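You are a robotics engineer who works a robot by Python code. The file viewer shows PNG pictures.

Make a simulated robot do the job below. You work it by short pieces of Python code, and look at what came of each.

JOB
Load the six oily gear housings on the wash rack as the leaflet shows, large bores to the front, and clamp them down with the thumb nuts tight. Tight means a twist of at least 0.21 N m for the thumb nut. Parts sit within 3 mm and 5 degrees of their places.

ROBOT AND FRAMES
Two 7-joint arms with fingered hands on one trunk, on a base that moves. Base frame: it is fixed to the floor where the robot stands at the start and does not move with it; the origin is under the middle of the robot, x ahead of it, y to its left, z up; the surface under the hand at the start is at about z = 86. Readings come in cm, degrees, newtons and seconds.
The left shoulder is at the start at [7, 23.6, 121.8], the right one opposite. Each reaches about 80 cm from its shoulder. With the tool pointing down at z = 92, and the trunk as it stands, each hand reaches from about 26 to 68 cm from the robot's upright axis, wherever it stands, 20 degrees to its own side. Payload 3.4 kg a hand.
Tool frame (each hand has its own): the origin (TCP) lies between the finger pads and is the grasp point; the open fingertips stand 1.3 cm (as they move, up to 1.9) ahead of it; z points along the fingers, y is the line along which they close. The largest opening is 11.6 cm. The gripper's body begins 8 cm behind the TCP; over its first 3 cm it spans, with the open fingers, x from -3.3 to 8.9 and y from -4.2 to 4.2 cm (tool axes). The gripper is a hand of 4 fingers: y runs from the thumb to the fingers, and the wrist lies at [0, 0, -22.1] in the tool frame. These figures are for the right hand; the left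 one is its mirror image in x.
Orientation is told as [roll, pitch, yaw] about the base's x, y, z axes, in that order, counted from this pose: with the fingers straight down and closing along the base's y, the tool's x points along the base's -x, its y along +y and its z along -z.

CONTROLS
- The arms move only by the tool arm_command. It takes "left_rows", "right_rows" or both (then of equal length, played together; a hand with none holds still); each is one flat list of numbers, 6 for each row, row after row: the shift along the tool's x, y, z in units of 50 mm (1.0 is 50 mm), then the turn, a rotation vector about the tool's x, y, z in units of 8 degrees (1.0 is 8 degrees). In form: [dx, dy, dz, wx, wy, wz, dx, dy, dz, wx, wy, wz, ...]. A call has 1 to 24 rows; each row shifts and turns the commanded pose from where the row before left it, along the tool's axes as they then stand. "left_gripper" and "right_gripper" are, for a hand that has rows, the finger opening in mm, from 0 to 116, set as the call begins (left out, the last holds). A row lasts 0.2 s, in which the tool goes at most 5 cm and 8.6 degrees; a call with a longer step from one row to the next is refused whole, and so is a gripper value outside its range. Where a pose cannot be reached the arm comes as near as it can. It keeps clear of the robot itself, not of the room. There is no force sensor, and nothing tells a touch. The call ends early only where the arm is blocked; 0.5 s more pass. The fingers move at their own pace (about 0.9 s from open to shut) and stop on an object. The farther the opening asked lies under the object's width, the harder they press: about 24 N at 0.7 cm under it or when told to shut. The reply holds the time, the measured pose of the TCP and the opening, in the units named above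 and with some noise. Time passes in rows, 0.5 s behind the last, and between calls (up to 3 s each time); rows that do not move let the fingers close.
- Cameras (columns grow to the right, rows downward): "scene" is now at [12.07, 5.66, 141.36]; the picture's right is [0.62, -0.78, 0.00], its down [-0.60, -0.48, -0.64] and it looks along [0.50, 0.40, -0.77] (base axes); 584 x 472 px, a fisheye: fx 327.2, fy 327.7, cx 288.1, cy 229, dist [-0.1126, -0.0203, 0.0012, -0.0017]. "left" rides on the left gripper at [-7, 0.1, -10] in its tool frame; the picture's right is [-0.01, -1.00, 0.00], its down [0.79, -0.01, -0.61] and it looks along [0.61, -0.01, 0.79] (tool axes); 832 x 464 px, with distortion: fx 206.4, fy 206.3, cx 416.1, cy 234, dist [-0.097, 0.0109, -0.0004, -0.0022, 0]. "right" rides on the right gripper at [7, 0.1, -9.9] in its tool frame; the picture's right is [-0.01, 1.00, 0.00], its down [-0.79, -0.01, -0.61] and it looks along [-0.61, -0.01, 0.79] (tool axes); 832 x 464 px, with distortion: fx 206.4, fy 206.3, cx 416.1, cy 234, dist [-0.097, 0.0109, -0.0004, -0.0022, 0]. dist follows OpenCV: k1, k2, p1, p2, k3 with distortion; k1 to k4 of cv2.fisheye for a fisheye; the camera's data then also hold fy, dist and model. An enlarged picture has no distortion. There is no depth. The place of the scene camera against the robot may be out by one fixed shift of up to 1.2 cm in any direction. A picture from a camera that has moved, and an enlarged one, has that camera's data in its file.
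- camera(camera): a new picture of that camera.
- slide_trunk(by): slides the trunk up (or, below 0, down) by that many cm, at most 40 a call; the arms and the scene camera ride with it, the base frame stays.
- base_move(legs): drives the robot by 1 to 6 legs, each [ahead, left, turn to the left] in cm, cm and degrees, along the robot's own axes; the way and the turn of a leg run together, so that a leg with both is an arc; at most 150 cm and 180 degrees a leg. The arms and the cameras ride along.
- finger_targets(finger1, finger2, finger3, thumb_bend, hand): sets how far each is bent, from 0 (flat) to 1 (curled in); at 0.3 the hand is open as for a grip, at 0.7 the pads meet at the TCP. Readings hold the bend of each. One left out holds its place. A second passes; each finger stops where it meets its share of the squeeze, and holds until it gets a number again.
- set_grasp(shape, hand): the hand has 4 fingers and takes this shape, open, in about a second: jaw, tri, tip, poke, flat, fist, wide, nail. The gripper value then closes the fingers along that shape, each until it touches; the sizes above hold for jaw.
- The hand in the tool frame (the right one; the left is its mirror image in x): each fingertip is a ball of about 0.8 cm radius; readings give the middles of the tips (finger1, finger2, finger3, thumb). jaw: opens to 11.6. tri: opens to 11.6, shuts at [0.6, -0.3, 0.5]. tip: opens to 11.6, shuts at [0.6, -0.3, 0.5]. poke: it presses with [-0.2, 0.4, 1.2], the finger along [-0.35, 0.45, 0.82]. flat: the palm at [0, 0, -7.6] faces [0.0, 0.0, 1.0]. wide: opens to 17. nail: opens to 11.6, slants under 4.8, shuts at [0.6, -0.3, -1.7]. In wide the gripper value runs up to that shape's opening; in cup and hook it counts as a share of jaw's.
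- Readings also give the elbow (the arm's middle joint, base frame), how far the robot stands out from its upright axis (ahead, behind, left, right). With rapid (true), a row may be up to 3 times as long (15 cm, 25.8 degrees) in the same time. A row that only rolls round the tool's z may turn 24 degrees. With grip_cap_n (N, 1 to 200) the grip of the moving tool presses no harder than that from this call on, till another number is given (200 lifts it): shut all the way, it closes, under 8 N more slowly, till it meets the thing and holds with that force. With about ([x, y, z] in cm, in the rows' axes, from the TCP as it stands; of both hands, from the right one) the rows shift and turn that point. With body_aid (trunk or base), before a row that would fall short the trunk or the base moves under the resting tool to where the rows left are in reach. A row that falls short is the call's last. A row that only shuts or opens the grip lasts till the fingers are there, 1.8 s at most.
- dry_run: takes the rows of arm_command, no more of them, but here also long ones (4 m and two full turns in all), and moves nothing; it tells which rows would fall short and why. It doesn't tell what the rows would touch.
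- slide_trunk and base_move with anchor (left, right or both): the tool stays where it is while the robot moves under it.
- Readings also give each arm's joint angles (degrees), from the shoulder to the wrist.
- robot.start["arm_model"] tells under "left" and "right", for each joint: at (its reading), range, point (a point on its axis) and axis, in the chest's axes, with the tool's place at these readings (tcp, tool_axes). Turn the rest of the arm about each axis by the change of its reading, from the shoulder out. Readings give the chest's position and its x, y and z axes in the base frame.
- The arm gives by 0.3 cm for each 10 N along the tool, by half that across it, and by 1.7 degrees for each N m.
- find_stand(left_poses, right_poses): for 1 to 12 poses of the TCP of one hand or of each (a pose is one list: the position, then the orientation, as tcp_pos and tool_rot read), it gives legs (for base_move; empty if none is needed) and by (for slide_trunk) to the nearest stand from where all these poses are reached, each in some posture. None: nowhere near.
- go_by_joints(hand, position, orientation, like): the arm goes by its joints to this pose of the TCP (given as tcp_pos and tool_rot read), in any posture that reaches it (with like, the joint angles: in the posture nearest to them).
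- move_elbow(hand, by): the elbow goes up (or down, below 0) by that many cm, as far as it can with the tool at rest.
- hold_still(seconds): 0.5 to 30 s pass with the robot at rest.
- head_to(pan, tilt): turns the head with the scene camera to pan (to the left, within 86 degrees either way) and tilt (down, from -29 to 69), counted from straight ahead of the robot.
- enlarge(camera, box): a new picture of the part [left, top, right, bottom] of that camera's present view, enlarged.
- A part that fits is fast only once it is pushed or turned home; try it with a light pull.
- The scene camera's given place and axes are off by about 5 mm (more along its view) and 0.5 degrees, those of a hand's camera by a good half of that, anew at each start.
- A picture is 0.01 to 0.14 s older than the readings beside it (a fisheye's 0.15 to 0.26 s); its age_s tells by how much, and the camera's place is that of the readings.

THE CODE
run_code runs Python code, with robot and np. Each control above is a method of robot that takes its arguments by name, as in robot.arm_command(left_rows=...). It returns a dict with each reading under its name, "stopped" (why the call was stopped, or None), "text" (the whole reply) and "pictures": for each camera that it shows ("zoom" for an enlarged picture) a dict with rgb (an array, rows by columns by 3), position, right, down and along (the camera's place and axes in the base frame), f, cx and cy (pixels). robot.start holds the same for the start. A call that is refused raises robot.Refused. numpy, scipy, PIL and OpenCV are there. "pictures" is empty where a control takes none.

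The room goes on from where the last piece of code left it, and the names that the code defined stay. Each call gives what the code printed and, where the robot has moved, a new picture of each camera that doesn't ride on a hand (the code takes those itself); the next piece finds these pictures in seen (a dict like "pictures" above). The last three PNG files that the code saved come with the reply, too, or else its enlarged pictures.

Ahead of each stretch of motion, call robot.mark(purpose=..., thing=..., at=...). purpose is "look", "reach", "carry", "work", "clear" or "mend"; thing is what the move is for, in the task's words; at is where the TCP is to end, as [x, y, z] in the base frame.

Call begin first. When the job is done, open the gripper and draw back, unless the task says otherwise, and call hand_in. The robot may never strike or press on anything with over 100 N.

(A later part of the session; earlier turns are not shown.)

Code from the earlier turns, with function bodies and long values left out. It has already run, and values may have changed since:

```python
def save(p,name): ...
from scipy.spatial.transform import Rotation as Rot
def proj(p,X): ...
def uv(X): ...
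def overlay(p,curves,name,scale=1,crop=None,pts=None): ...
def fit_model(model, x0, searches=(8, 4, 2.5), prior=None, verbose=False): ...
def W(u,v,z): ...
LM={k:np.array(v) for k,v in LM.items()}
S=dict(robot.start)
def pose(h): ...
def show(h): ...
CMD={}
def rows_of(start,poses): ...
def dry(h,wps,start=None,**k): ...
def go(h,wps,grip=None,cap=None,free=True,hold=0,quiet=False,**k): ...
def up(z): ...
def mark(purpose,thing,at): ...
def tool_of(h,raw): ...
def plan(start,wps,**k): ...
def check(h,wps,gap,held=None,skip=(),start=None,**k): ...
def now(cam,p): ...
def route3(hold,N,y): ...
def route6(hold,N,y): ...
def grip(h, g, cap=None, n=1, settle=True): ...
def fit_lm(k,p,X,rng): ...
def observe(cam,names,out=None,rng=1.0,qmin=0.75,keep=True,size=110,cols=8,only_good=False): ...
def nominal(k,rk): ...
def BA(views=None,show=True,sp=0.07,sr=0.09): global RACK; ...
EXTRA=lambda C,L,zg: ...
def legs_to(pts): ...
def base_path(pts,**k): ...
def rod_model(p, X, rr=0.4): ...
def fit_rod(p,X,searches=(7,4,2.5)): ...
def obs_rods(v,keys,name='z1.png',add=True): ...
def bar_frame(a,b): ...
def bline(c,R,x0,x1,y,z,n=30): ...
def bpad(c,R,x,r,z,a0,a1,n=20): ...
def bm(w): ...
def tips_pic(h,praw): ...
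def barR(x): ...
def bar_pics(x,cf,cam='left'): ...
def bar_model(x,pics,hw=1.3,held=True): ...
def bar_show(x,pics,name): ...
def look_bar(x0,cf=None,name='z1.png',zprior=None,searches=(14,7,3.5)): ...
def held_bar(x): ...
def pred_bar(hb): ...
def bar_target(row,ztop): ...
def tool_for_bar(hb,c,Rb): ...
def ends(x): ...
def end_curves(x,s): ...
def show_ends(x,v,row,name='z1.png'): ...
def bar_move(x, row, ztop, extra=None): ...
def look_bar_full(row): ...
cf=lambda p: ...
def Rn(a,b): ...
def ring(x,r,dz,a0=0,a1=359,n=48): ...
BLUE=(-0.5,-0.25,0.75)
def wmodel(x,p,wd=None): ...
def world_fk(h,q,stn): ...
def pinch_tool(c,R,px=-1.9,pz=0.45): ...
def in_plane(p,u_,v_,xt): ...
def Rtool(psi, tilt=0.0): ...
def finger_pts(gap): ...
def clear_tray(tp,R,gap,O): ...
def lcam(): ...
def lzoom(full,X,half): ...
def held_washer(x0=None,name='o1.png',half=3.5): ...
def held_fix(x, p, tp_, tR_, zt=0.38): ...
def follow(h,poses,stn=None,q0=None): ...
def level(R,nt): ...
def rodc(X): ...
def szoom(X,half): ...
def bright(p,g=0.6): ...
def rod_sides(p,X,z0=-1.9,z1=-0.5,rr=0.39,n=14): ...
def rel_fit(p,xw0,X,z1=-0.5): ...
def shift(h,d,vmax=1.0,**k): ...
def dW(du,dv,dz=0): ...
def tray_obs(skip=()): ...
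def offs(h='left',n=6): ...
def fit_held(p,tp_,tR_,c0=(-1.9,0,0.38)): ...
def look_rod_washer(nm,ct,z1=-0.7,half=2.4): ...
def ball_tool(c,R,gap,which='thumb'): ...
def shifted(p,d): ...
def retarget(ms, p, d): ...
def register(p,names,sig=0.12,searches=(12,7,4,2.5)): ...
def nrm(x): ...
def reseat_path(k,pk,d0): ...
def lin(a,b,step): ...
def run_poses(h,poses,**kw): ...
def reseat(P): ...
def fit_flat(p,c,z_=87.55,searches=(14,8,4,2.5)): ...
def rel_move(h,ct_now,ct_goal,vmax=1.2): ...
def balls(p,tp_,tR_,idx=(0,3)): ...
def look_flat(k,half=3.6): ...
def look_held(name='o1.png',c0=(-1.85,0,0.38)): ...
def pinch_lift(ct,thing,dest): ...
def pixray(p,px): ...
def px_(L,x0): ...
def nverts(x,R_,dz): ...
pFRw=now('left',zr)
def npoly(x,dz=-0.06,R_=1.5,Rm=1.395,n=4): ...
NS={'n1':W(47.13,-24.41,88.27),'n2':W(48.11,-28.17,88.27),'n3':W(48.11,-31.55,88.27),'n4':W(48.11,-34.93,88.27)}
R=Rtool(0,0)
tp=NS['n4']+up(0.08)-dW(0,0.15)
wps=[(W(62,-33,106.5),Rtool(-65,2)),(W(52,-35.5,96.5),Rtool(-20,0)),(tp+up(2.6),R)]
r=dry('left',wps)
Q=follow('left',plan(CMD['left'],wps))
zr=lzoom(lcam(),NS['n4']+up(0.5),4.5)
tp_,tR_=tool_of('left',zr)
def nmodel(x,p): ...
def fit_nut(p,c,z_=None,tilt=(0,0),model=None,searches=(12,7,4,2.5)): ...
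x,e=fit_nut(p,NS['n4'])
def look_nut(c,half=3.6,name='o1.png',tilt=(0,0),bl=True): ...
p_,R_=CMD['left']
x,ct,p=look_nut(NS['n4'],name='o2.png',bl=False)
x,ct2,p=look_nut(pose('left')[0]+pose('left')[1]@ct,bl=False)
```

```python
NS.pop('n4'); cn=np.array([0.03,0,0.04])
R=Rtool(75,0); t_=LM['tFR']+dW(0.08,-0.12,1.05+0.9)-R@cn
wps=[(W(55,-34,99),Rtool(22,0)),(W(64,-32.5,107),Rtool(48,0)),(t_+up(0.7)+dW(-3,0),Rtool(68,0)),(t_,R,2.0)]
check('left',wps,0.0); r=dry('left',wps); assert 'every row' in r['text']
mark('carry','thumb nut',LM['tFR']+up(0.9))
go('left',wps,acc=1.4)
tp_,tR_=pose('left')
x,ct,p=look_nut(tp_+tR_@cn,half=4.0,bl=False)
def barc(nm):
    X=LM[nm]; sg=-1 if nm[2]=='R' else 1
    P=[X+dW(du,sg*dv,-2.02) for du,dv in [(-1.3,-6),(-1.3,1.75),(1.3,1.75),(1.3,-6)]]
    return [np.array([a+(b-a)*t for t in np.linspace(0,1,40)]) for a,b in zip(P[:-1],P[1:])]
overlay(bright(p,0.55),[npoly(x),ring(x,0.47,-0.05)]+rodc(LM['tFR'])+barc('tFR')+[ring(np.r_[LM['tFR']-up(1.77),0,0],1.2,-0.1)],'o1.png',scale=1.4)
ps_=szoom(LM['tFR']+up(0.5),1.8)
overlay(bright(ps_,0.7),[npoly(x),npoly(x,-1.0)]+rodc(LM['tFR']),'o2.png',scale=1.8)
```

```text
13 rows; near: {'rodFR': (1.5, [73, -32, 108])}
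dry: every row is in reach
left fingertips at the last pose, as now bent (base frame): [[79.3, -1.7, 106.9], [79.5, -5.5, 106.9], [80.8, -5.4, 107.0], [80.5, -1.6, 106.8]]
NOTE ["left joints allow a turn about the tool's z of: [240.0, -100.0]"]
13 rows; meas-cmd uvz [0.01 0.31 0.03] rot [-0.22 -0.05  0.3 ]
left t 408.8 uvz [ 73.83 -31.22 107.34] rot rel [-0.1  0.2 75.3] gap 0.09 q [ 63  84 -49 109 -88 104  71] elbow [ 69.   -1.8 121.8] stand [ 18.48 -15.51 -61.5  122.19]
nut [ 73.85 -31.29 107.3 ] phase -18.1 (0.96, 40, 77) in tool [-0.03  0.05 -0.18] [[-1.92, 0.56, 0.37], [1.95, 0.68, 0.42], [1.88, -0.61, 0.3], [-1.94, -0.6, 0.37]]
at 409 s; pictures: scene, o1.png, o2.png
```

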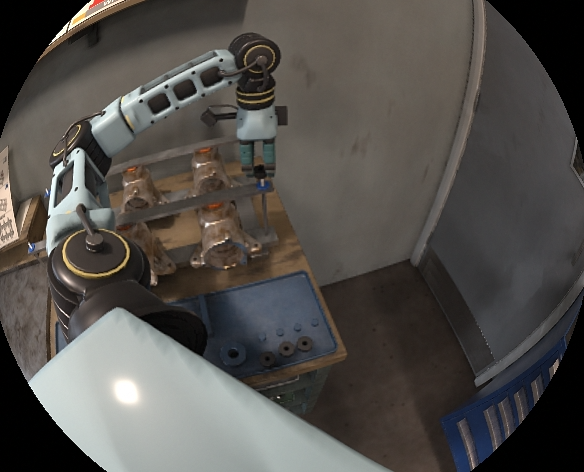

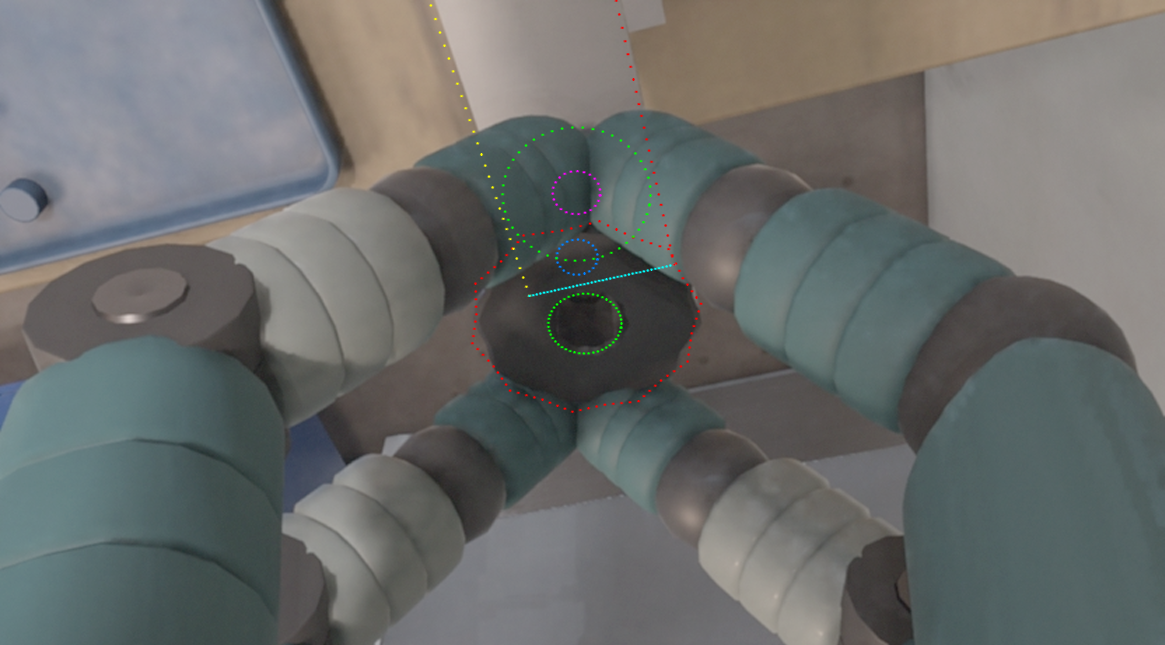

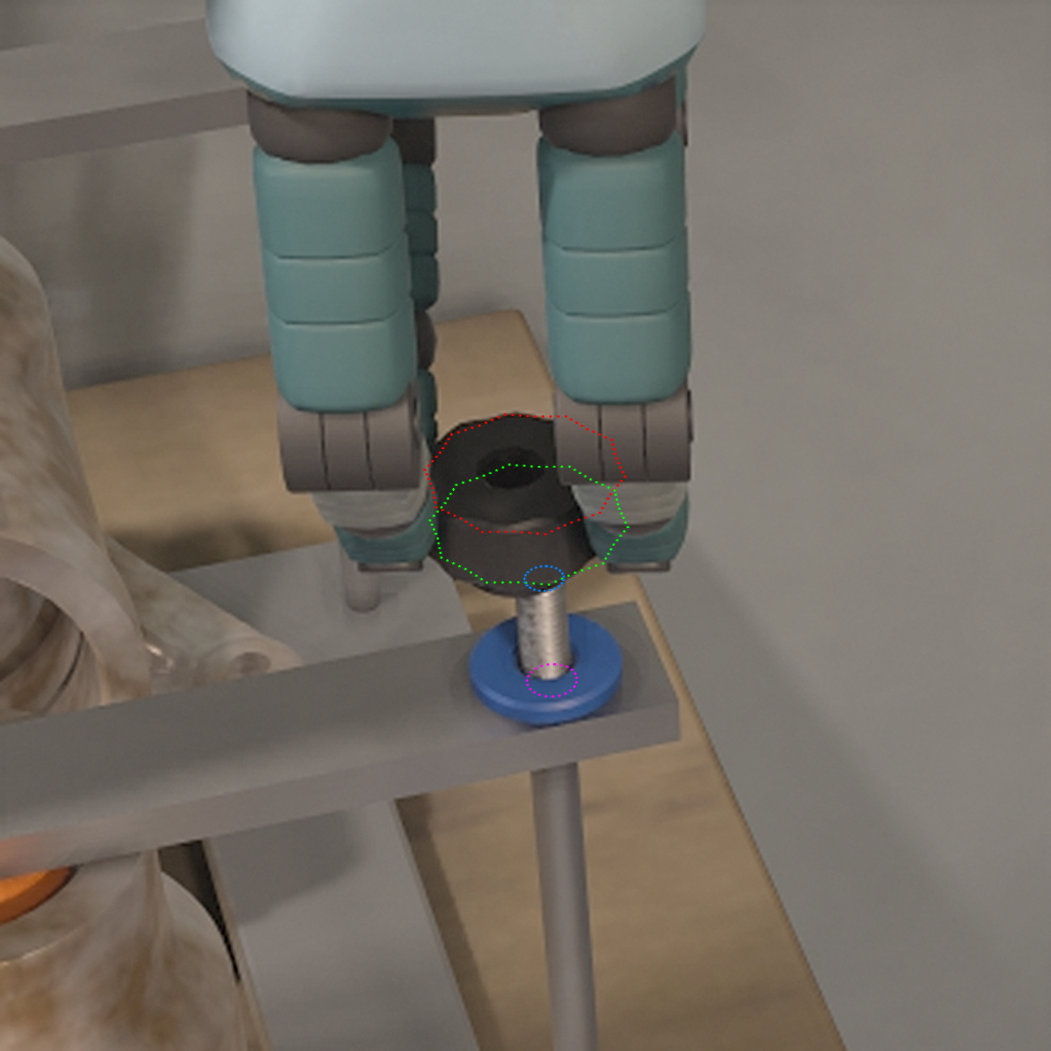

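```python
def bar_edges(p,X,a,dv0,dv1,n=16):
    # a=[du, half width]; dv measured inboard from the rod
    sg=1 if uv(X)[1]<0 else -1
    return [(p,np.array([X+dW(a[0]+s_*a[1],sg*d,-2.02) for d in np.linspace(dv0,dv1,n)]),dict(minstr=0.8,closed=False)) for s_ in(-1,1)]
X=LM['tFR']
o=fit_model(lambda a:bar_edges(pFRw,X,a,1.4,4.0)+bar_edges(pFRw,X,a,-1.65,-1.2,5),[0,1.3],searches=(14,7,3)); print('bar in old',o)
s=rod_sides(pFRw,X)[1]
o2=fit_model(lambda a:rod_sides(pFRw,X+dW(a[0],0),z0=-1.5,z1=-0.2,rr=a[1])[0],[o[0][0]-0.05,0.39],searches=(10,5,3)); print('rod in old',o2)
RB={'tFR':o2[0][0]-o[0][0]}
zr=lzoom(lcam(),X+dW(0,1.0,0.5),4.5); p=now('left',zr); tp_,tR_=tool_of('left',zr)
ob=fit_model(lambda a:bar_edges(p,X,a,2.0,4.5),[0.05,1.3],searches=(12,6,3)); print('bar now',ob)
zr2=lzoom(lcam(),tp_,2.2); p2=now('left',zr2)
x,e=fit_nut(p2,tp_+tR_@cn); print('nut',np.round(uv(x[:3]),2),x[5],e,np.round(tR_.T@(x[:3]-tp_),2))
print('rod u',uv(X)[0]+ob[0][0]+RB['tFR'])
overlay(bright(p2,0.4),[npoly(x),ring(x,0.47,-0.05)],'o1.png',scale=1.4)
overlay(bright(ps_,0.45),[],'o2.png',scale=5,crop=(215,215,375,415))
```

```text
bar in old (array([0.17, 1.3 ]), (0.28, 39, 42))
rod in old (array([0.1, 0.4]), (0.21, 28, 28))
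bar now (array([0.06, 1.29]), (0.16, 26, 32))
nut [ 73.85 -31.4  107.08] 4.282357448701391 (0.83, 41, 73) [0.07 0.03 0.04]
rod u 73.71951648833861
at 409 s; pictures: o1.png, o2.png
```

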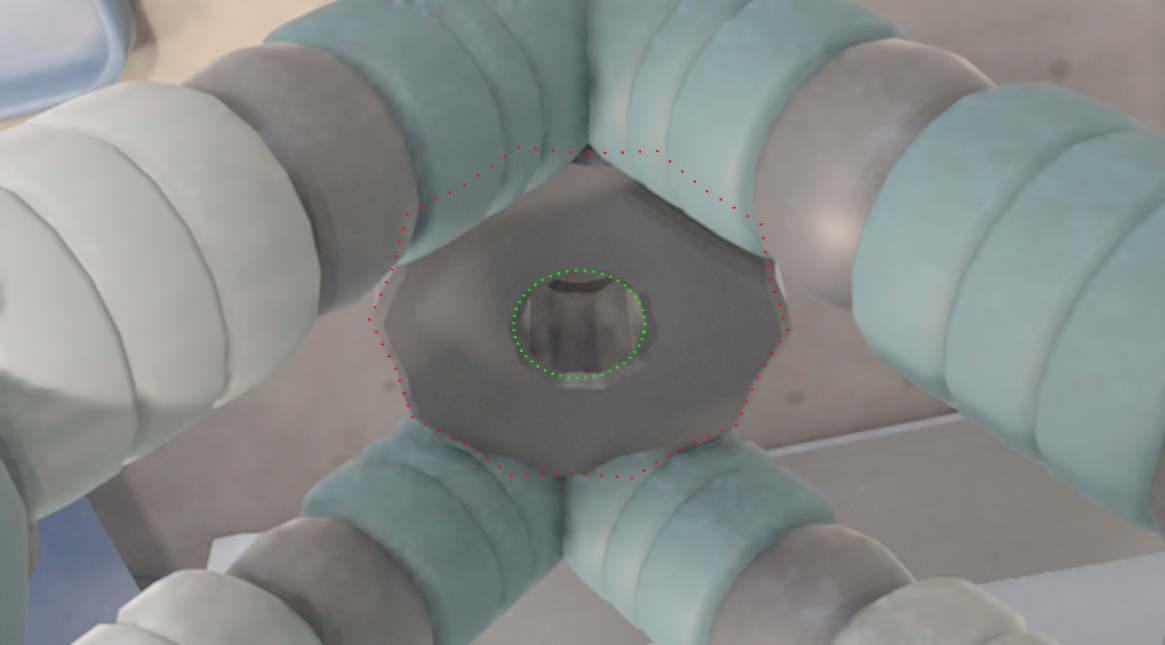

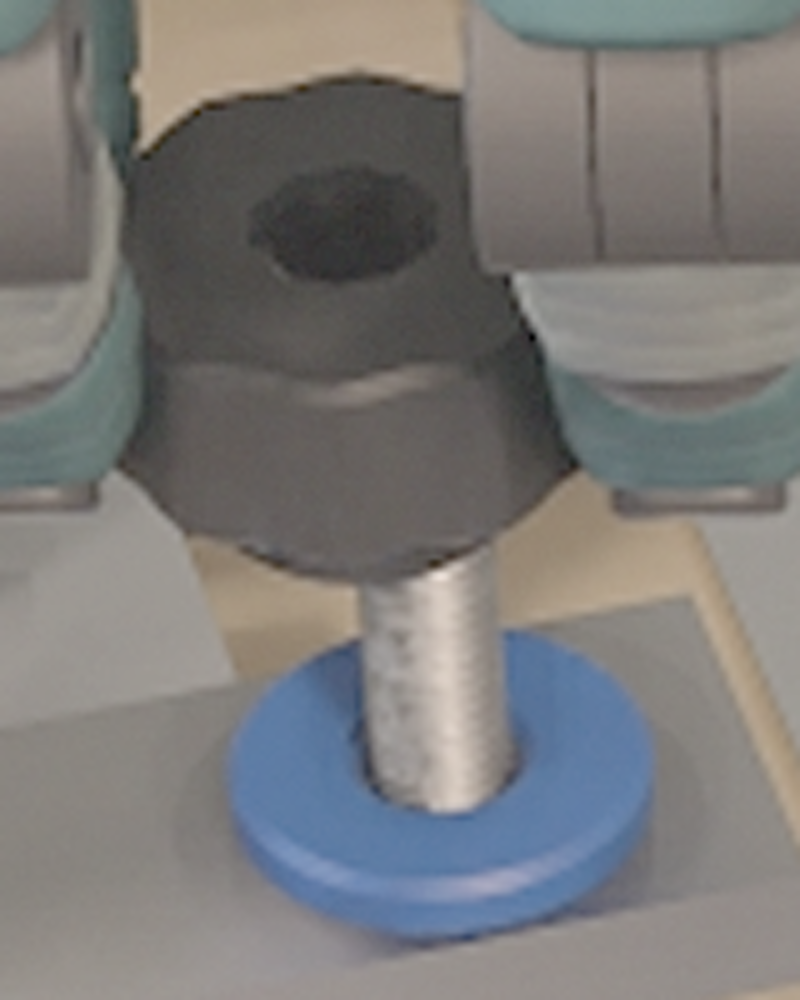

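```python
shift('left',dW(-0.13,-0.30,0.03),0.25)
def hub(x,r=0.8,dz=-1.8): return ring(x,r,dz)
def side_view(nm,name='o2.png',half=1.6,scale=5,g=0.45,box=80):
    X=LM[nm]
    p=szoom(X+up(0.3),half); q=proj(p,X+up(0.1)).ravel()
    c=(int(q[0])-box,int(q[1])-int(box*1.25),int(q[0])+box,int(q[1])+int(box*1.25))
    overlay(bright(p,g),[],name,scale=scale,crop=c)
    return p,c
ps_,c=side_view('tFR')
zr=lzoom(lcam(),X+dW(0,1.0,0.5),4.5); p=now('left',zr); tp_,tR_=tool_of('left',zr)
ob=fit_model(lambda a:bar_edges(p,X,a,2.0,4.5),[0.05,1.3],searches=(12,6,3))
print('rod u',round(uv(X)[0]+ob[0][0]+RB['tFR'],2),'nut',np.round(uv(tp_+tR_@np.array([0.05,0.03,0.04])),2),ob)
```

```text
NOTE ["left joints allow a turn about the tool's z of: [240.0, -100.0]"]
2 rows; meas-cmd uvz [-0.06  0.19 -0.04] rot [-0.24 -0.14  0.3 ]
left t 410.4 uvz [ 73.62 -31.64 107.3 ] rot rel [-0.2  0.2 75.3] gap 0.09 q [ 63  83 -49 109 -88 105  72] elbow [ 69.1  -2.6 121.5] stand [ 18.48 -15.51 -61.5  122.19]
rod u 73.83 nut [ 73.73 -31.78 107.17] (array([0.18, 1.29]), (0.1, 26, 31))
at 410 s; pictures: scene, o2.png
```

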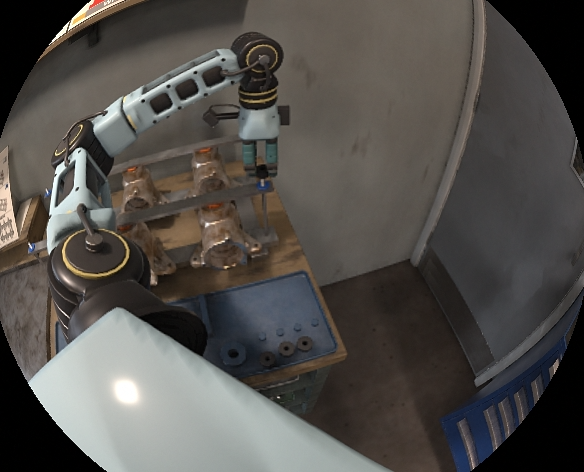

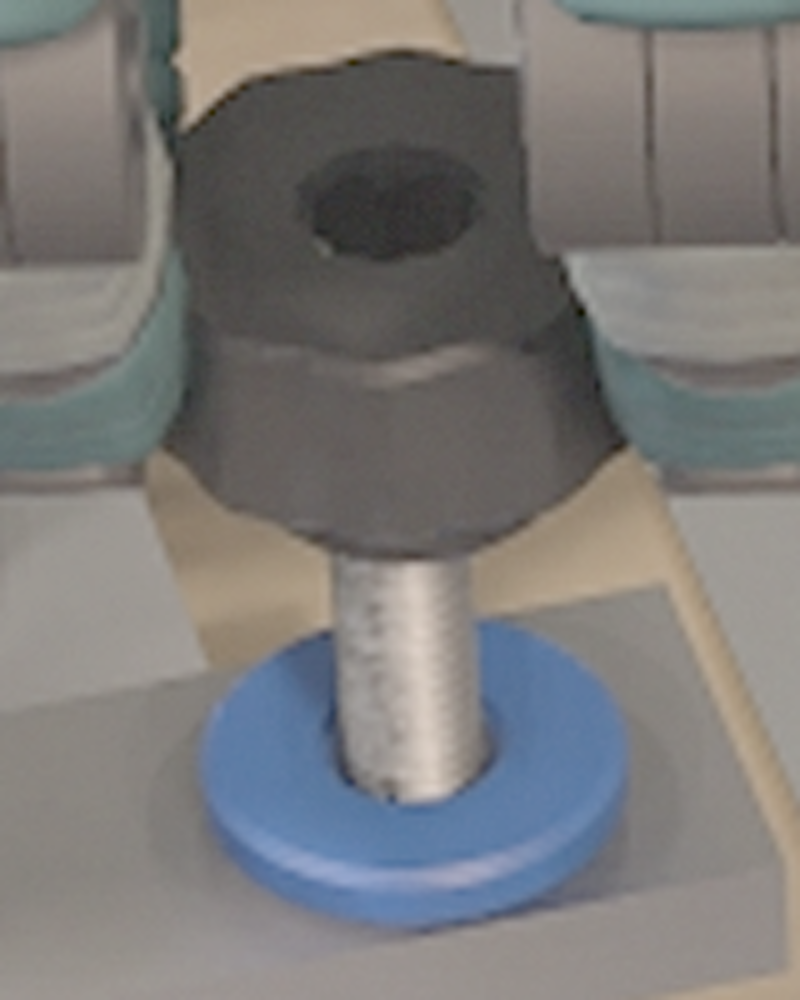

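```python
p_,R_=CMD['left']
a=p_+dW(0.07,0.05,-0.1)
run_poses('left',[(a,R_),(a+up(-0.2),R_),(a+up(-0.42),R_)]); show('left')
ps_,c=side_view('tFR')
tp_,tR_=pose('left')
zr2=lzoom(lcam(),tp_,2.2); p2=now('left',zr2); tp_,tR_=tool_of('left',zr2)
x,e=fit_nut(p2,tp_+tR_@cn); print('nut',np.round(uv(x[:3]),2),x[5],e,np.round(tR_.T@(x[:3]-tp_),2),S['left_fingertips'])
overlay(bright(p2,0.4),[npoly(x),ring(x,0.47,-0.05)],'o1.png',scale=1.4)
```

```text
left t 411.4 uvz [ 73.65 -31.43 106.77] rot rel [-0.2  0.2 75.3] gap 0.09 q [ 63  84 -49 110 -88 104  72] elbow [ 68.8  -2.2 121.4] stand [ 18.48 -15.51 -61.5  122.19]
nut [ 73.78 -31.85 106.81] 16.027056353700715 (1.05, 31, 67) [0.18 0.01 0.04] [[-1.92, 0.56, 0.37], [1.95, 0.68, 0.42], [1.88, -0.61, 0.3], [-1.94, -0.6, 0.37]]
at 411 s; pictures: scene, o2.png, o1.png
```

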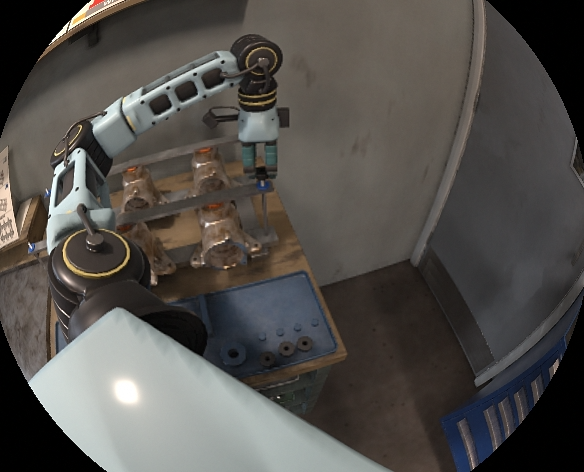

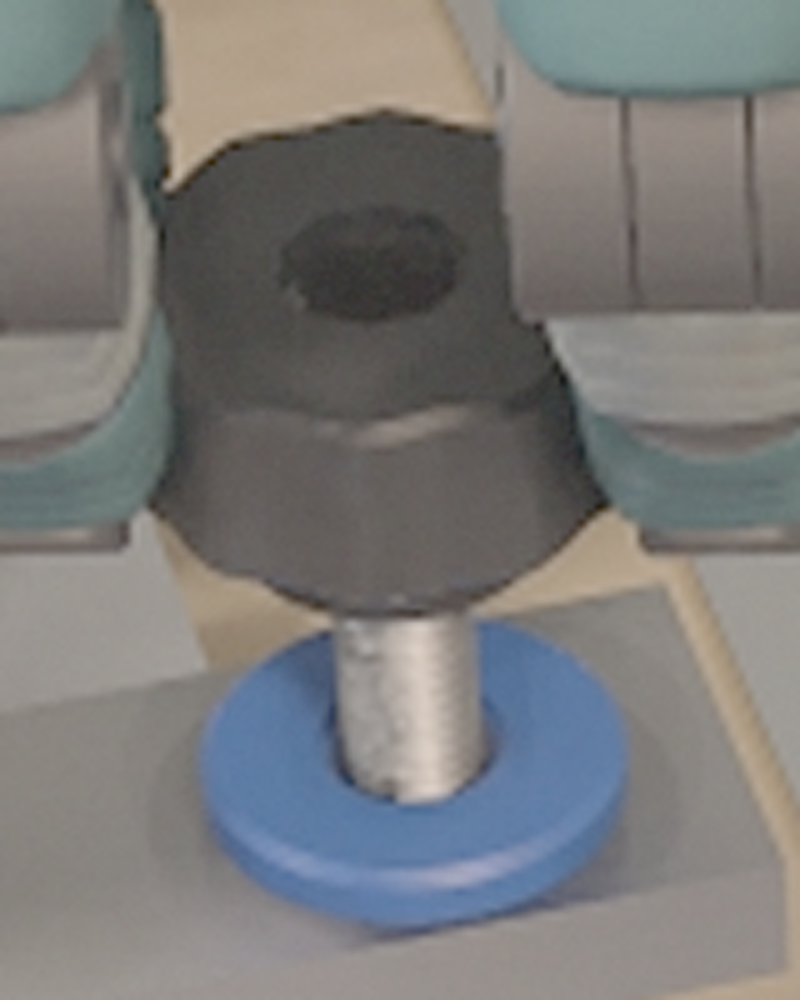

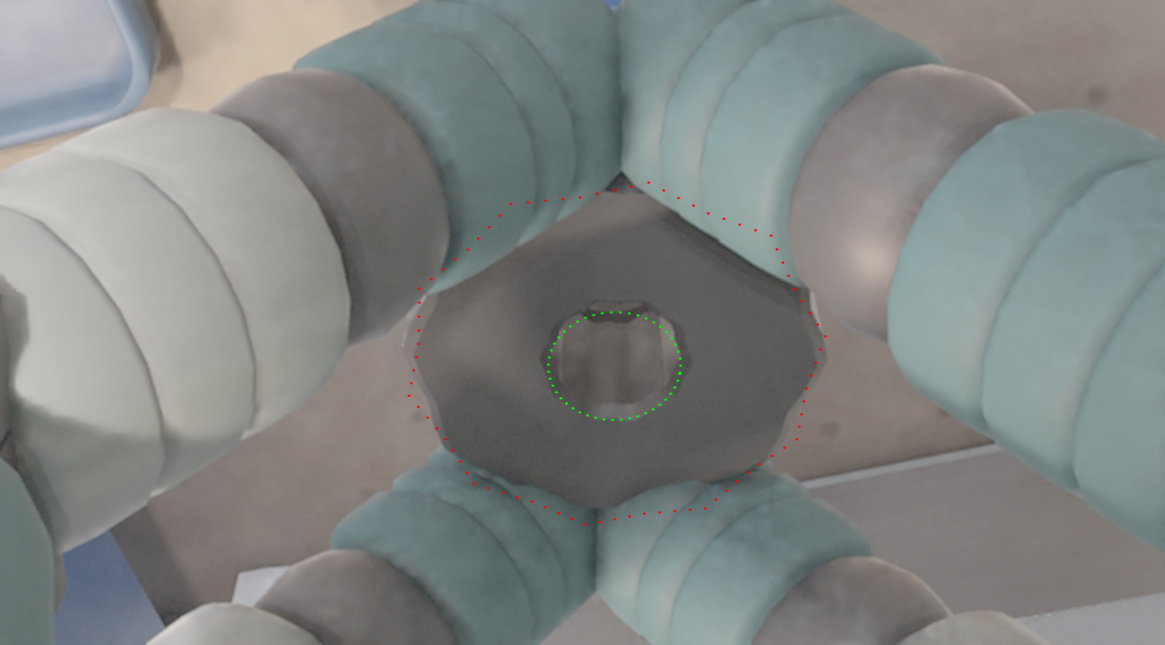

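```python
def roll_poses(start,angs,dzs=None):
    p_,R_=start; out=[]
    for i,a in enumerate(angs):
        R_=R_@Rot.from_euler('z',a,degrees=True).as_matrix()
        if dzs is not None and dzs[i]: p_=p_+up(dzs[i])
        out.append((p_,R_))
    return out
def nut_height(nm,p):
    pass
mark('work','thumb nut',CMD['left'][0]-up(0.3))
angs=[4,8,16]+[23.5]*8+[14]
ps=roll_poses(CMD['left'],angs,[-0.15,-0.15]+[0]*10)
print(np.round(rows_of(CMD['left'],ps)[2:4],4))
r=run_poses('left',ps); show('left'); print(S['left_fingertips'])
ps_,c=side_view('tFR')
tp_,tR_=pose('left')
zr2=lzoom(lcam(),tp_,2.6); p2=now('left',zr2); save(bright(p2,0.45),'o1.png')
```

```text
[[0.   0.   0.   0.   0.   2.  ]
 [0.   0.   0.   0.   0.   2.94]]
left t 414.4 uvz [ 73.79 -31.6  106.43] rot rel [   0.1   -0.2 -154.6] gap 0.09 q [  57   83  -44  109  -89  104 -158] elbow [ 69.1  -2.4 121.2] stand [ 18.48 -15.52 -61.5  122.19]
[[-1.92, 0.56, 0.37], [1.95, 0.68, 0.42], [1.88, -0.61, 0.3], [-1.94, -0.6, 0.37]]
at 414 s; pictures: scene, o2.png, o1.png
```

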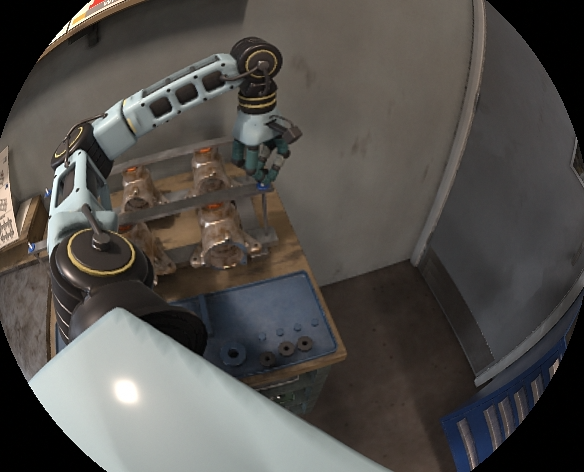

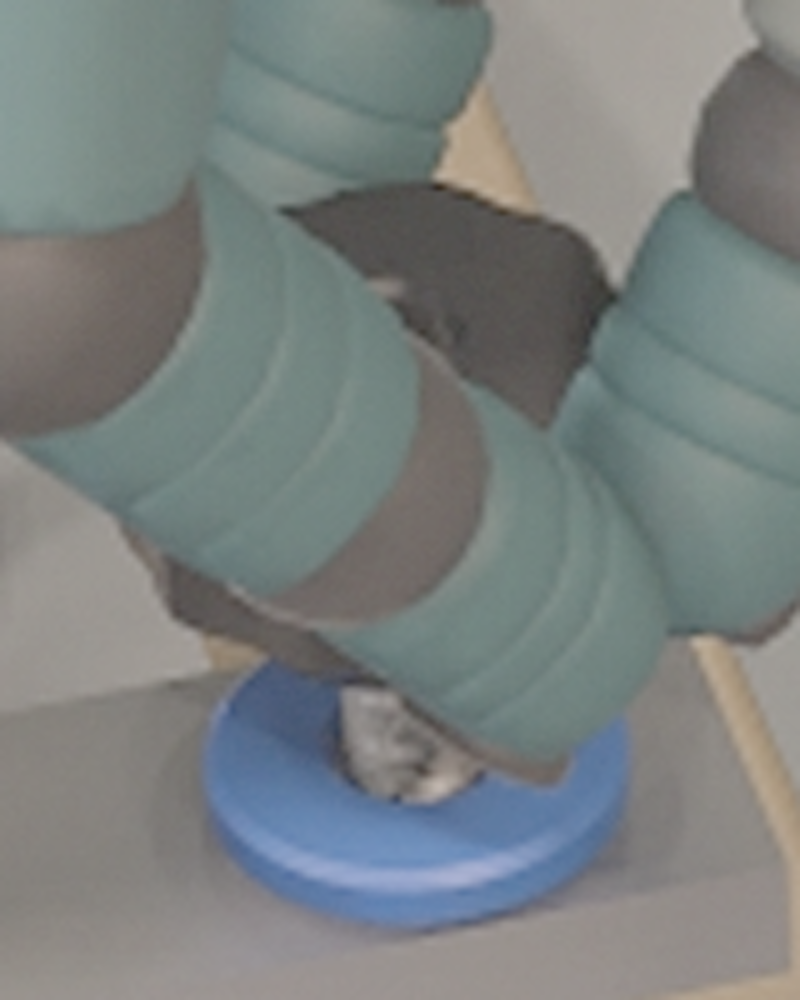

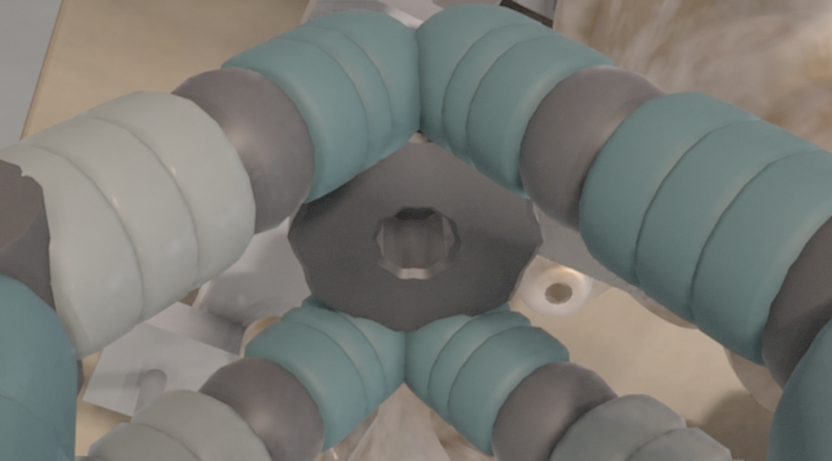

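```python
def roll_to(j7,lead=0,**kw):
    tot=S['left_joint angles'][6]-j7     # positive = clockwise from above
    sg=np.sign(tot); T_=abs(tot)
    n=int(np.ceil((T_-24)/23.7))
    angs=[0]*lead+[sg*12]+[sg*(T_-24)/n]*n+[sg*12]
    return angs
angs=roll_to(160,lead=2); print(np.round(angs))
r=run_poses('left',roll_poses(CMD['left'],angs),left_gripper=22,grip_cap_n=200); show('left'); print(S['left_fingertips'])
ps_,c=side_view('tFR')
tp_,tR_=pose('left')
zr2=lzoom(lcam(),tp_+up(-0.5),3.0); p2=now('left',zr2); save(bright(p2,0.45),'o1.png')
```

```text
[  0.   0. -12. -23. -23. -23. -23. -23. -23. -23. -23. -23. -23. -23. -23. -23. -12.]
left t 419.1 uvz [ 73.75 -31.6  106.42] rot rel [  0.2  -0.2 163.4] gap 2.15 q [ 58  84 -45 109 -89 104 160] elbow [ 69.   -2.2 121.4] stand [ 18.48 -15.51 -61.5  122.37]
[[-1.9, 1.92, 0.48], [1.88, 1.89, 0.44], [1.9, -2.01, 0.55], [-1.76, -1.89, 0.48]]
at 419 s; pictures: scene, o2.png, o1.png
```

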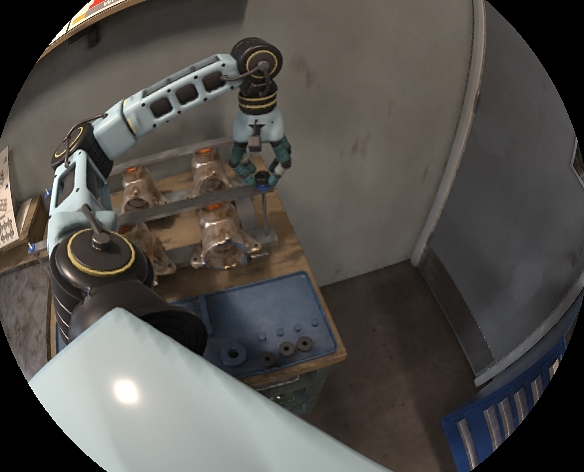

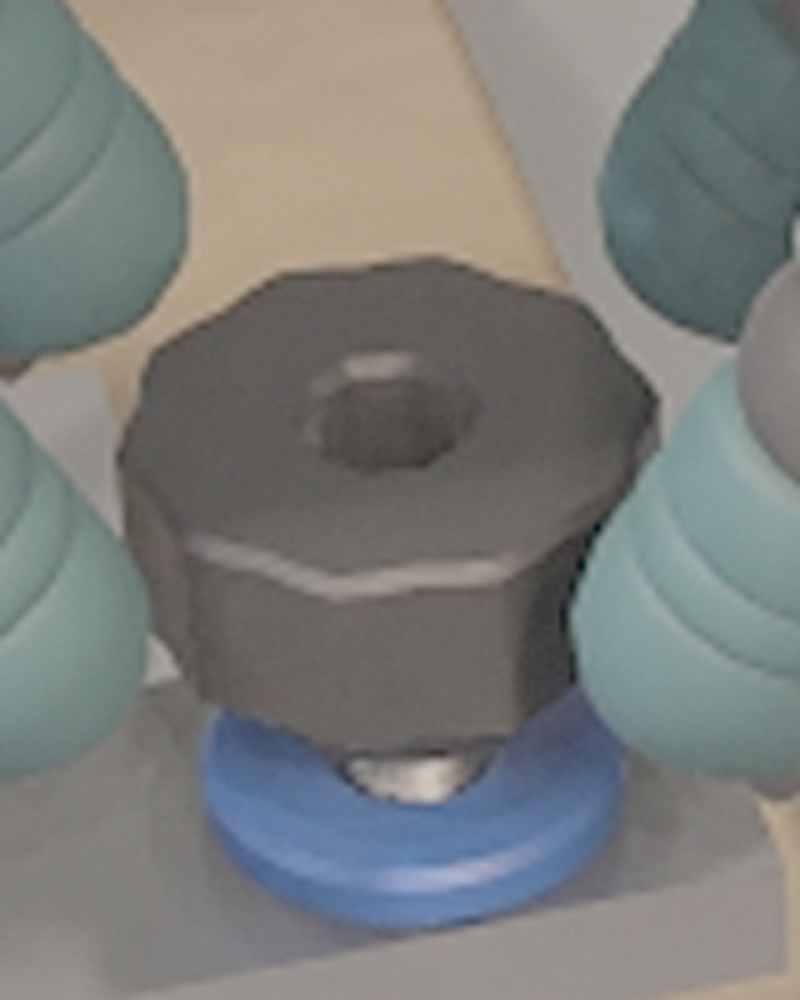

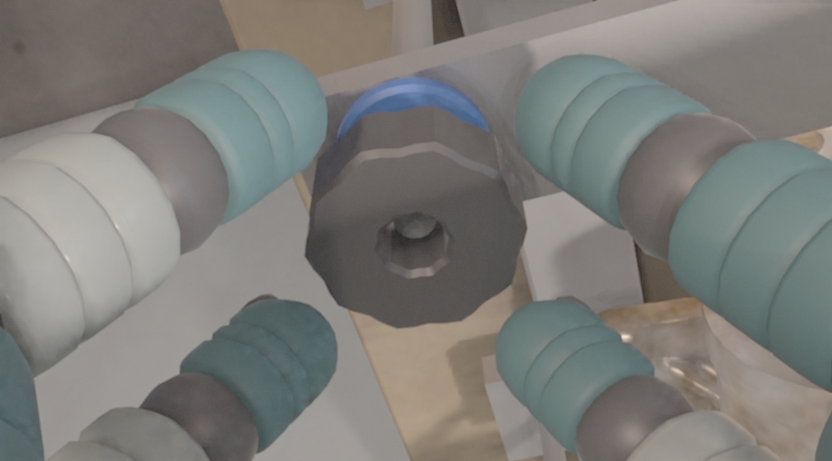

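```python
def nmodel_top(x,p):
    return [(p,npoly(x),dict(minstr=0.6)),(p,ring(x,0.53,0),dict(minstr=0.6))]
def nut_on_rod(nm,z0,ps=None,ph=None):
    # height from the scene view, relative to the washer in the same picture
    X=LM[nm]
    ps=szoom(X,1.6) if ps is None else ps
    xw=np.r_[X[:2],103.55,0,0]
    d=X-np.array(ps['position']); d[2]=0; d/=np.linalg.norm(d); sdir=np.cross([0,0,1],d)
    def near(P,c): return P[((P-c)@d)<-0.25]
    def wm(a):
        c=xw[:3]+a[0]*sdir+up(a[1]); P=ring(np.r_[c,0,0],1.2,-0.2,n=72)
        th=np.arctan2((P-c)@sdir,-(P-c)@d); P=P[np.argsort(th)][np.abs(np.sort(th))<1.45]
        return [(ps,P,dict(minstr=1.0,closed=False,chan=BLUE))]
    ow=fit_model(wm,[0,0],searches=(12,6,3))
    off=ow[0][0]*sdir+up(ow[0][1])
    best=None
    for ph0 in (0,9,18,27):
      for dz in(-0.15,0,0.15):
        def nm_(a):
            x=np.r_[X[:2]+(off+a[0]*sdir)[:2],a[1]+off[2],0,0,a[2]]
            P=npoly(x,-0.06); th=np.arctan2((P-x[:3])@sdir,(P-x[:3])@d); i=np.argsort(th); P=P[i][np.abs(th[i])<1.5]
            return [(ps,P,dict(minstr=2.0,closed=False))]
        try: o=fit_model(nm_,[0,z0+dz,ph0],searches=(6,4,2))
        except Exception: continue
        sc=o[1][1]-30*o[1][0]
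        if best is None or sc>best[0]: best=(sc,o,nm_)
    a=best[1][0]
    return dict(z=a[1],lat=a[0],ph=a[2]%36,err=best[1][1],w=ow,curves=[m[1] for m in best[2](a)+wm(ow[0])],p=ps)
o=nut_on_rod('tFR',105.9,ps_); print({k:v for k,v in o.items() if k not in('curves','p')})
overlay(bright(ps_,0.5),o['curves'],'o2.png',scale=4,crop=c)
tp_,tR_=tool_of('left',zr2)
x,e=fit_nut(p2,np.r_[tp_[:2],o['z']]); ct=tR_.T@(x[:3]-tp_); print(np.round(uv(x[:3]),2),x[5]%36,e,np.round(ct,2))
overlay(bright(p2,0.45),[npoly(x),ring(x,0.47,-0.05)],'o1.png',scale=1.3)
```

```text
Traceback (most recent call last):
  File "code187", line 29, in <module>
    o=nut_on_rod('tFR',105.9,ps_); print({k:v for k,v in o.items() if k not in('curves','p')})
  File "code187", line 27, in nut_on_rod
    a=best[1][0]
      ~~~~^^^
TypeError: 'NoneType' object is not subscriptable
at 419 s; pictures: none, as the robot has not moved
```

```python
import traceback
X=LM['tFR']; ps=ps_
d=X-np.array(ps['position']); d[2]=0; d/=np.linalg.norm(d); sdir=np.cross([0,0,1],d)
def nm_(a):
    x=np.r_[X[:2]+(a[0]*sdir)[:2],a[1],0,0,a[2]]
    P=npoly(x,-0.06); th=np.arctan2((P-x[:3])@sdir,(P-x[:3])@d); i=np.argsort(th); P=P[i][np.abs(th[i])<1.5]
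    return [(ps,P,dict(minstr=2.0,closed=False))]
try: print(fit_model(nm_,[0,105.9,0],searches=(6,4,2)))
except Exception: traceback.print_exc()
```

```text
Traceback (most recent call last):
  File "code188", line 8, in <module>
    try: print(fit_model(nm_,[0,105.9,0],searches=(6,4,2)))
               ~~~~~~~~~^^^^^^^^^^^^^^^^^^^^^^^^^^^^^^^^^^
  File "code17", line 36, in fit_model
    sol=least_squares(res,x,loss='cauchy',f_scale=max(0.5,s/5)); x=sol.x
  File "code17", line 33, in res
    r=[np.sum((proj(p,P)-e)*n,1)[ok] for (p,P,o),(e,n,ok,b) in zip(model(y),E)]
               ~~~~~~~~~^~
ValueError: operands could not be broadcast together with shapes (38,2) (39,2)
at 419 s; pictures: none, as the robot has not moved
```

```python
def noutline(c,ph,angs,dz=-0.06,R_=1.5,Rm=1.40):
    t=np.abs(((angs-ph+18)%36)-18)/18.
    r=R_+(Rm-R_)*t
    a=np.radians(angs)
    return c+np.c_[r*np.cos(a),r*np.sin(a),np.full(len(a),dz)]
def nut_on_rod(nm,z0,ps=None,span=80,wspan=80):
    X=LM[nm]
    ps=szoom(X,1.6) if ps is None else ps
    d=X-np.array(ps['position']); d[2]=0; d/=np.linalg.norm(d); sdir=np.cross([0,0,1],d)
    az=np.degrees(np.arctan2(d[1],d[0]))
    def wm(a):
        c=np.r_[X[:2],103.55]+a[0]*sdir+up(a[1]); t=np.radians(az+180+np.linspace(-wspan,wspan,40))
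        P=c+np.c_[1.17*np.cos(t),1.17*np.sin(t),np.full(40,-0.24)]
        return [(ps,P,dict(minstr=1.0,closed=False,chan=BLUE))]
    ow=fit_model(wm,[0,0],searches=(12,6,3))
    off=ow[0][0]*sdir+up(ow[0][1])
    def nm_(a):
        c=np.r_[X[:2],a[1]]+off+a[0]*sdir
        return [(ps,noutline(c,a[2],az+np.linspace(-span,span,50)),dict(minstr=1.5,closed=False))]
    best=None
    for ph0 in (0,9,18,27):
      for dz in(-0.15,0,0.15):
        try: o=fit_model(nm_,[0,z0+dz,ph0],searches=(6,4,2))
        except Exception: continue
        sc=o[1][1]-30*o[1][0]
        if best is None or sc>best[0]: best=(sc,o)
    a=best[1][0]
    return dict(z=round(a[1],3),lat=round(a[0],2),ph=round(a[2]%36,1),err=best[1][1],w=ow,curves=[m[1] for m in nm_(a)+wm(ow[0])],p=ps)
o=nut_on_rod('tFR',105.9,ps_); print({k:v for k,v in o.items() if k not in('curves','p')})
overlay(bright(ps_,0.5),o['curves'],'o2.png',scale=4,crop=c)
tp_,tR_=tool_of('left',zr2)
x,e=fit_nut(p2,np.r_[tp_[:2],o['z']]); ct=tR_.T@(x[:3]-tp_); print(np.round(uv(x[:3]),2),x[5]%36,e,np.round(ct,2))
overlay(bright(p2,0.45),[npoly(x),ring(x,0.47,-0.05)],'o1.png',scale=1.3)
```

```text
{'z': np.float64(105.926), 'lat': np.float64(-0.0), 'ph': np.float64(30.8), 'err': (0.25, 50, 50), 'w': (array([0.06, 0.09]), (0.11, 40, 40))}
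[ 73.91 -31.67 105.93] 32.52216594673098 (0.91, 56, 102) [0.03 0.09 0.51]
at 419 s; pictures: o2.png, o1.png
```

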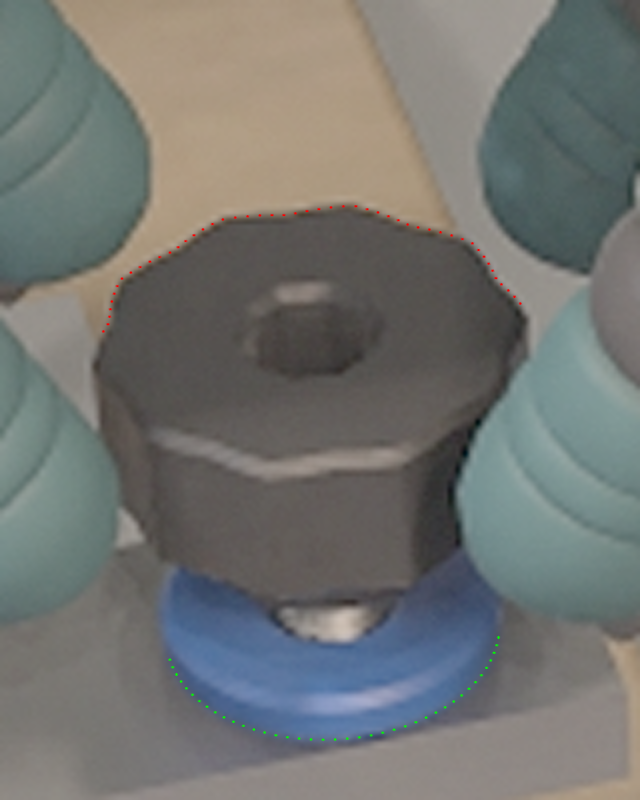

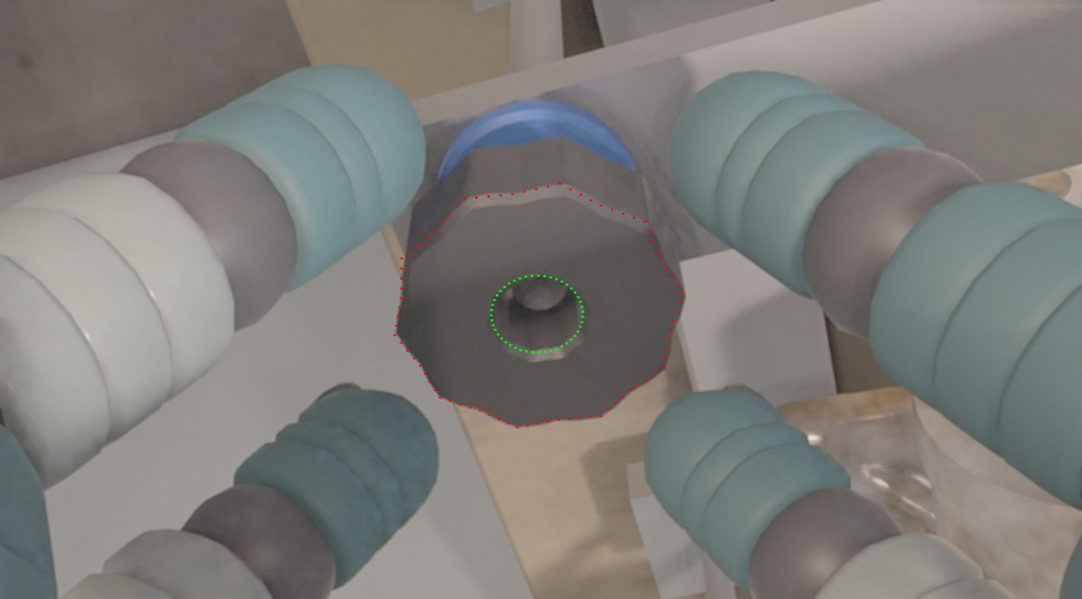

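```python
HIST={'tFR':[(0,o['z'],o['ph'])]}
def stroke(d_tool=(0,0,0),press=0.1,end=-162,cap=10,lead=3):
    p_,R_=CMD['left']; a=p_+R_@np.array(d_tool,float)
    ps=[(a,R_)]*(lead+1)
    angs=roll_to(end)
    angs=[7]+[angs[0]]+[ (sum(angs[1:-1])-7)/(len(angs)-2) ]*(len(angs)-2)+[angs[-1]]
    ps+=roll_poses(ps[-1],angs,[-press]+[0]*(len(angs)-1))
    run_poses('left',ps,left_gripper=0,grip_cap_n=cap)
    return sum(angs)
def unwind(j7=162,g=22,lead=2):
    run_poses('left',roll_poses(CMD['left'],roll_to(j7,lead=lead)),left_gripper=g,grip_cap_n=200)
def measure(nm,z0,pic=True):
    o=nut_on_rod(nm,z0)
    tp_,tR_=pose('left')
    zr2=lzoom(lcam(),tp_+up(-0.3),3.0); p2=now('left',zr2); tp_,tR_=tool_of('left',zr2)
    x,e=fit_nut(p2,np.r_[tp_[:2],o['z']]); ct=tR_.T@(x[:3]-tp_)
    print('t',S['time'],'nut z',o['z'],'ph',o['ph'],'lat',o['lat'],o['err'],'| hand ph',round(x[5]%36,1),'in tool',np.round(ct,2),e,'tcp z',round(CMD['left'][0][2],2),'j7',S['left_joint angles'][6])
    if pic:
        q=proj(o['p'],LM[nm]).ravel(); c=(int(q[0])-80,int(q[1])-90,int(q[0])+80,int(q[1])+110)
        overlay(bright(o['p'],0.5),o['curves'],'o2.png',scale=4,crop=c)
        overlay(bright(p2,0.45),[npoly(x)],'o1.png',scale=1.1)
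    return o,ct
mark('work','thumb nut',LM['tFR']+up(0.1))
a=stroke((0.0,0.06,0.48)); show('left'); print(S['left_fingertips'])
zr2=lzoom(lcam(),pose('left')[0],2.6); save(bright(now('left',zr2),0.45),'o3.png')
unwind()
o,ct=measure('tFR',105.8); HIST['tFR'].append((a,o['z'],o['ph']))
```

```text
left t 423.7 uvz [ 73.74 -31.56 105.71] rot rel [   0.     0.  -157.9] gap 0.05 q [  52   83  -39  110  -90  103 -162] elbow [ 69.   -2.1 120.7] stand [ 18.48 -15.52 -61.5  122.36]
[[-1.92, 0.51, 0.27], [1.9, 0.7, 0.28], [1.92, -0.61, 0.51], [-1.91, -0.56, 0.26]]
t 428.4 nut z 105.81 ph 33.2 lat -0.01 (0.31, 36, 46) | hand ph 33.4 in tool [-0.03  0.03  0.02] (0.74, 77, 118) tcp z 105.94 j7 162.0
at 428 s; pictures: scene, o3.png, o2.png, o1.png
```

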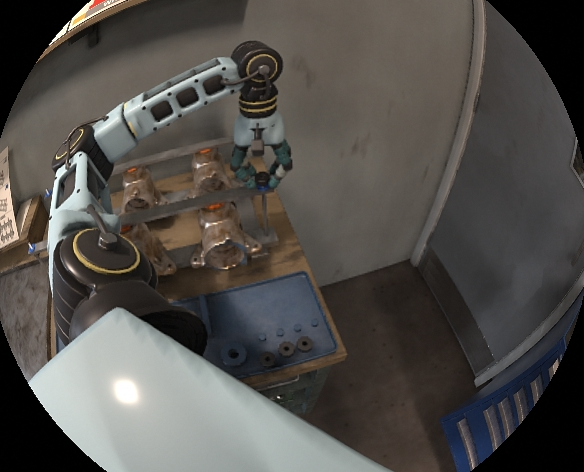

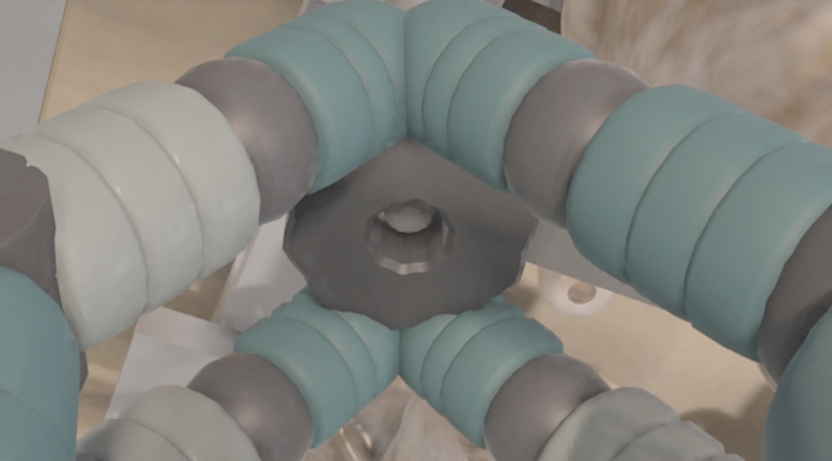

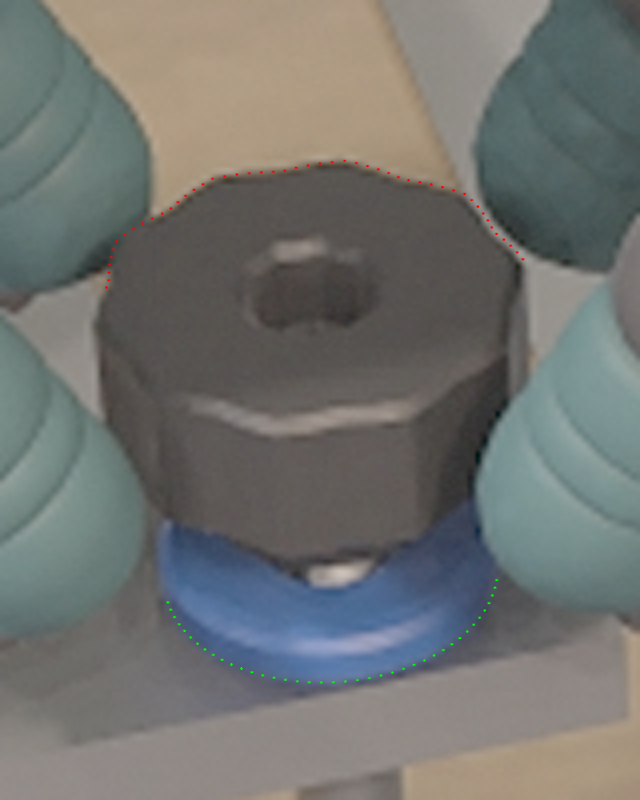

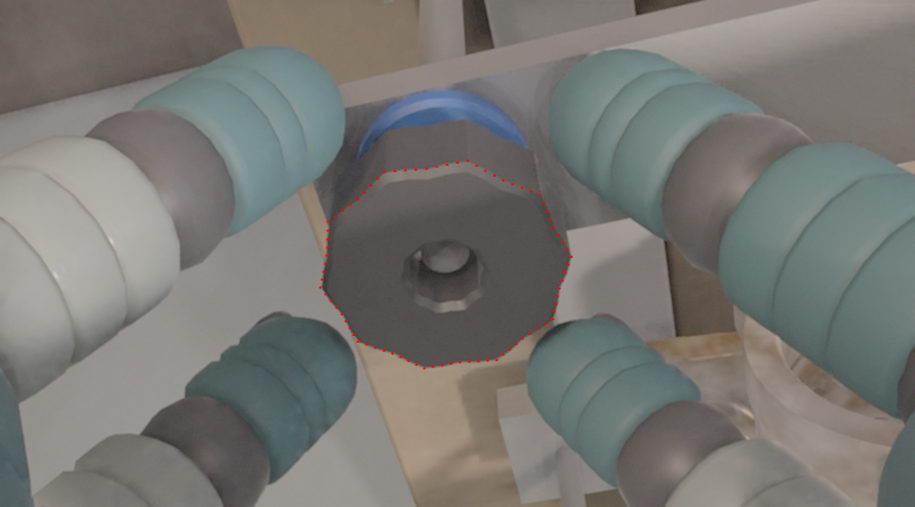

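```python
for i in range(3):
    a=stroke((0,0,0),press=0.11)
    unwind()
    o,ct=measure('tFR',o['z']-0.11); HIST['tFR'].append((a,o['z'],o['ph']))
print(HIST)
```

```text
t 438.7 nut z 105.701 ph 29.8 lat -0.01 (0.19, 43, 47) | hand ph 30.0 in tool [0.   0.1  0.13] (1.03, 54, 112) tcp z 105.83 j7 162.1
t 448.6 nut z 105.582 ph 29.2 lat 0.0 (0.27, 44, 49) | hand ph 30.0 in tool [ 0.1  -0.05  0.21] (1.11, 45, 103) tcp z 105.72 j7 161.9
t 458.8 nut z 105.476 ph 29.7 lat -0.01 (0.25, 46, 48) | hand ph 30.7 in tool [-0.09  0.03  0.05] (0.45, 65, 107) tcp z 105.61 j7 161.8
{'tFR': [(0, np.float64(105.926), np.float64(30.8)), (np.float64(321.6), np.float64(105.81), np.float64(33.2)), (np.float64(324.00000000000006), np.float64(105.701), np.float64(29.8)), (np.float64(324.1000000000001), np.float64(105.582), np.float64(29.2)), (np.float64(323.90000000000003), np.float64(105.476), np.float64(29.7))]}
at 459 s; pictures: scene, o2.png, o1.png
```

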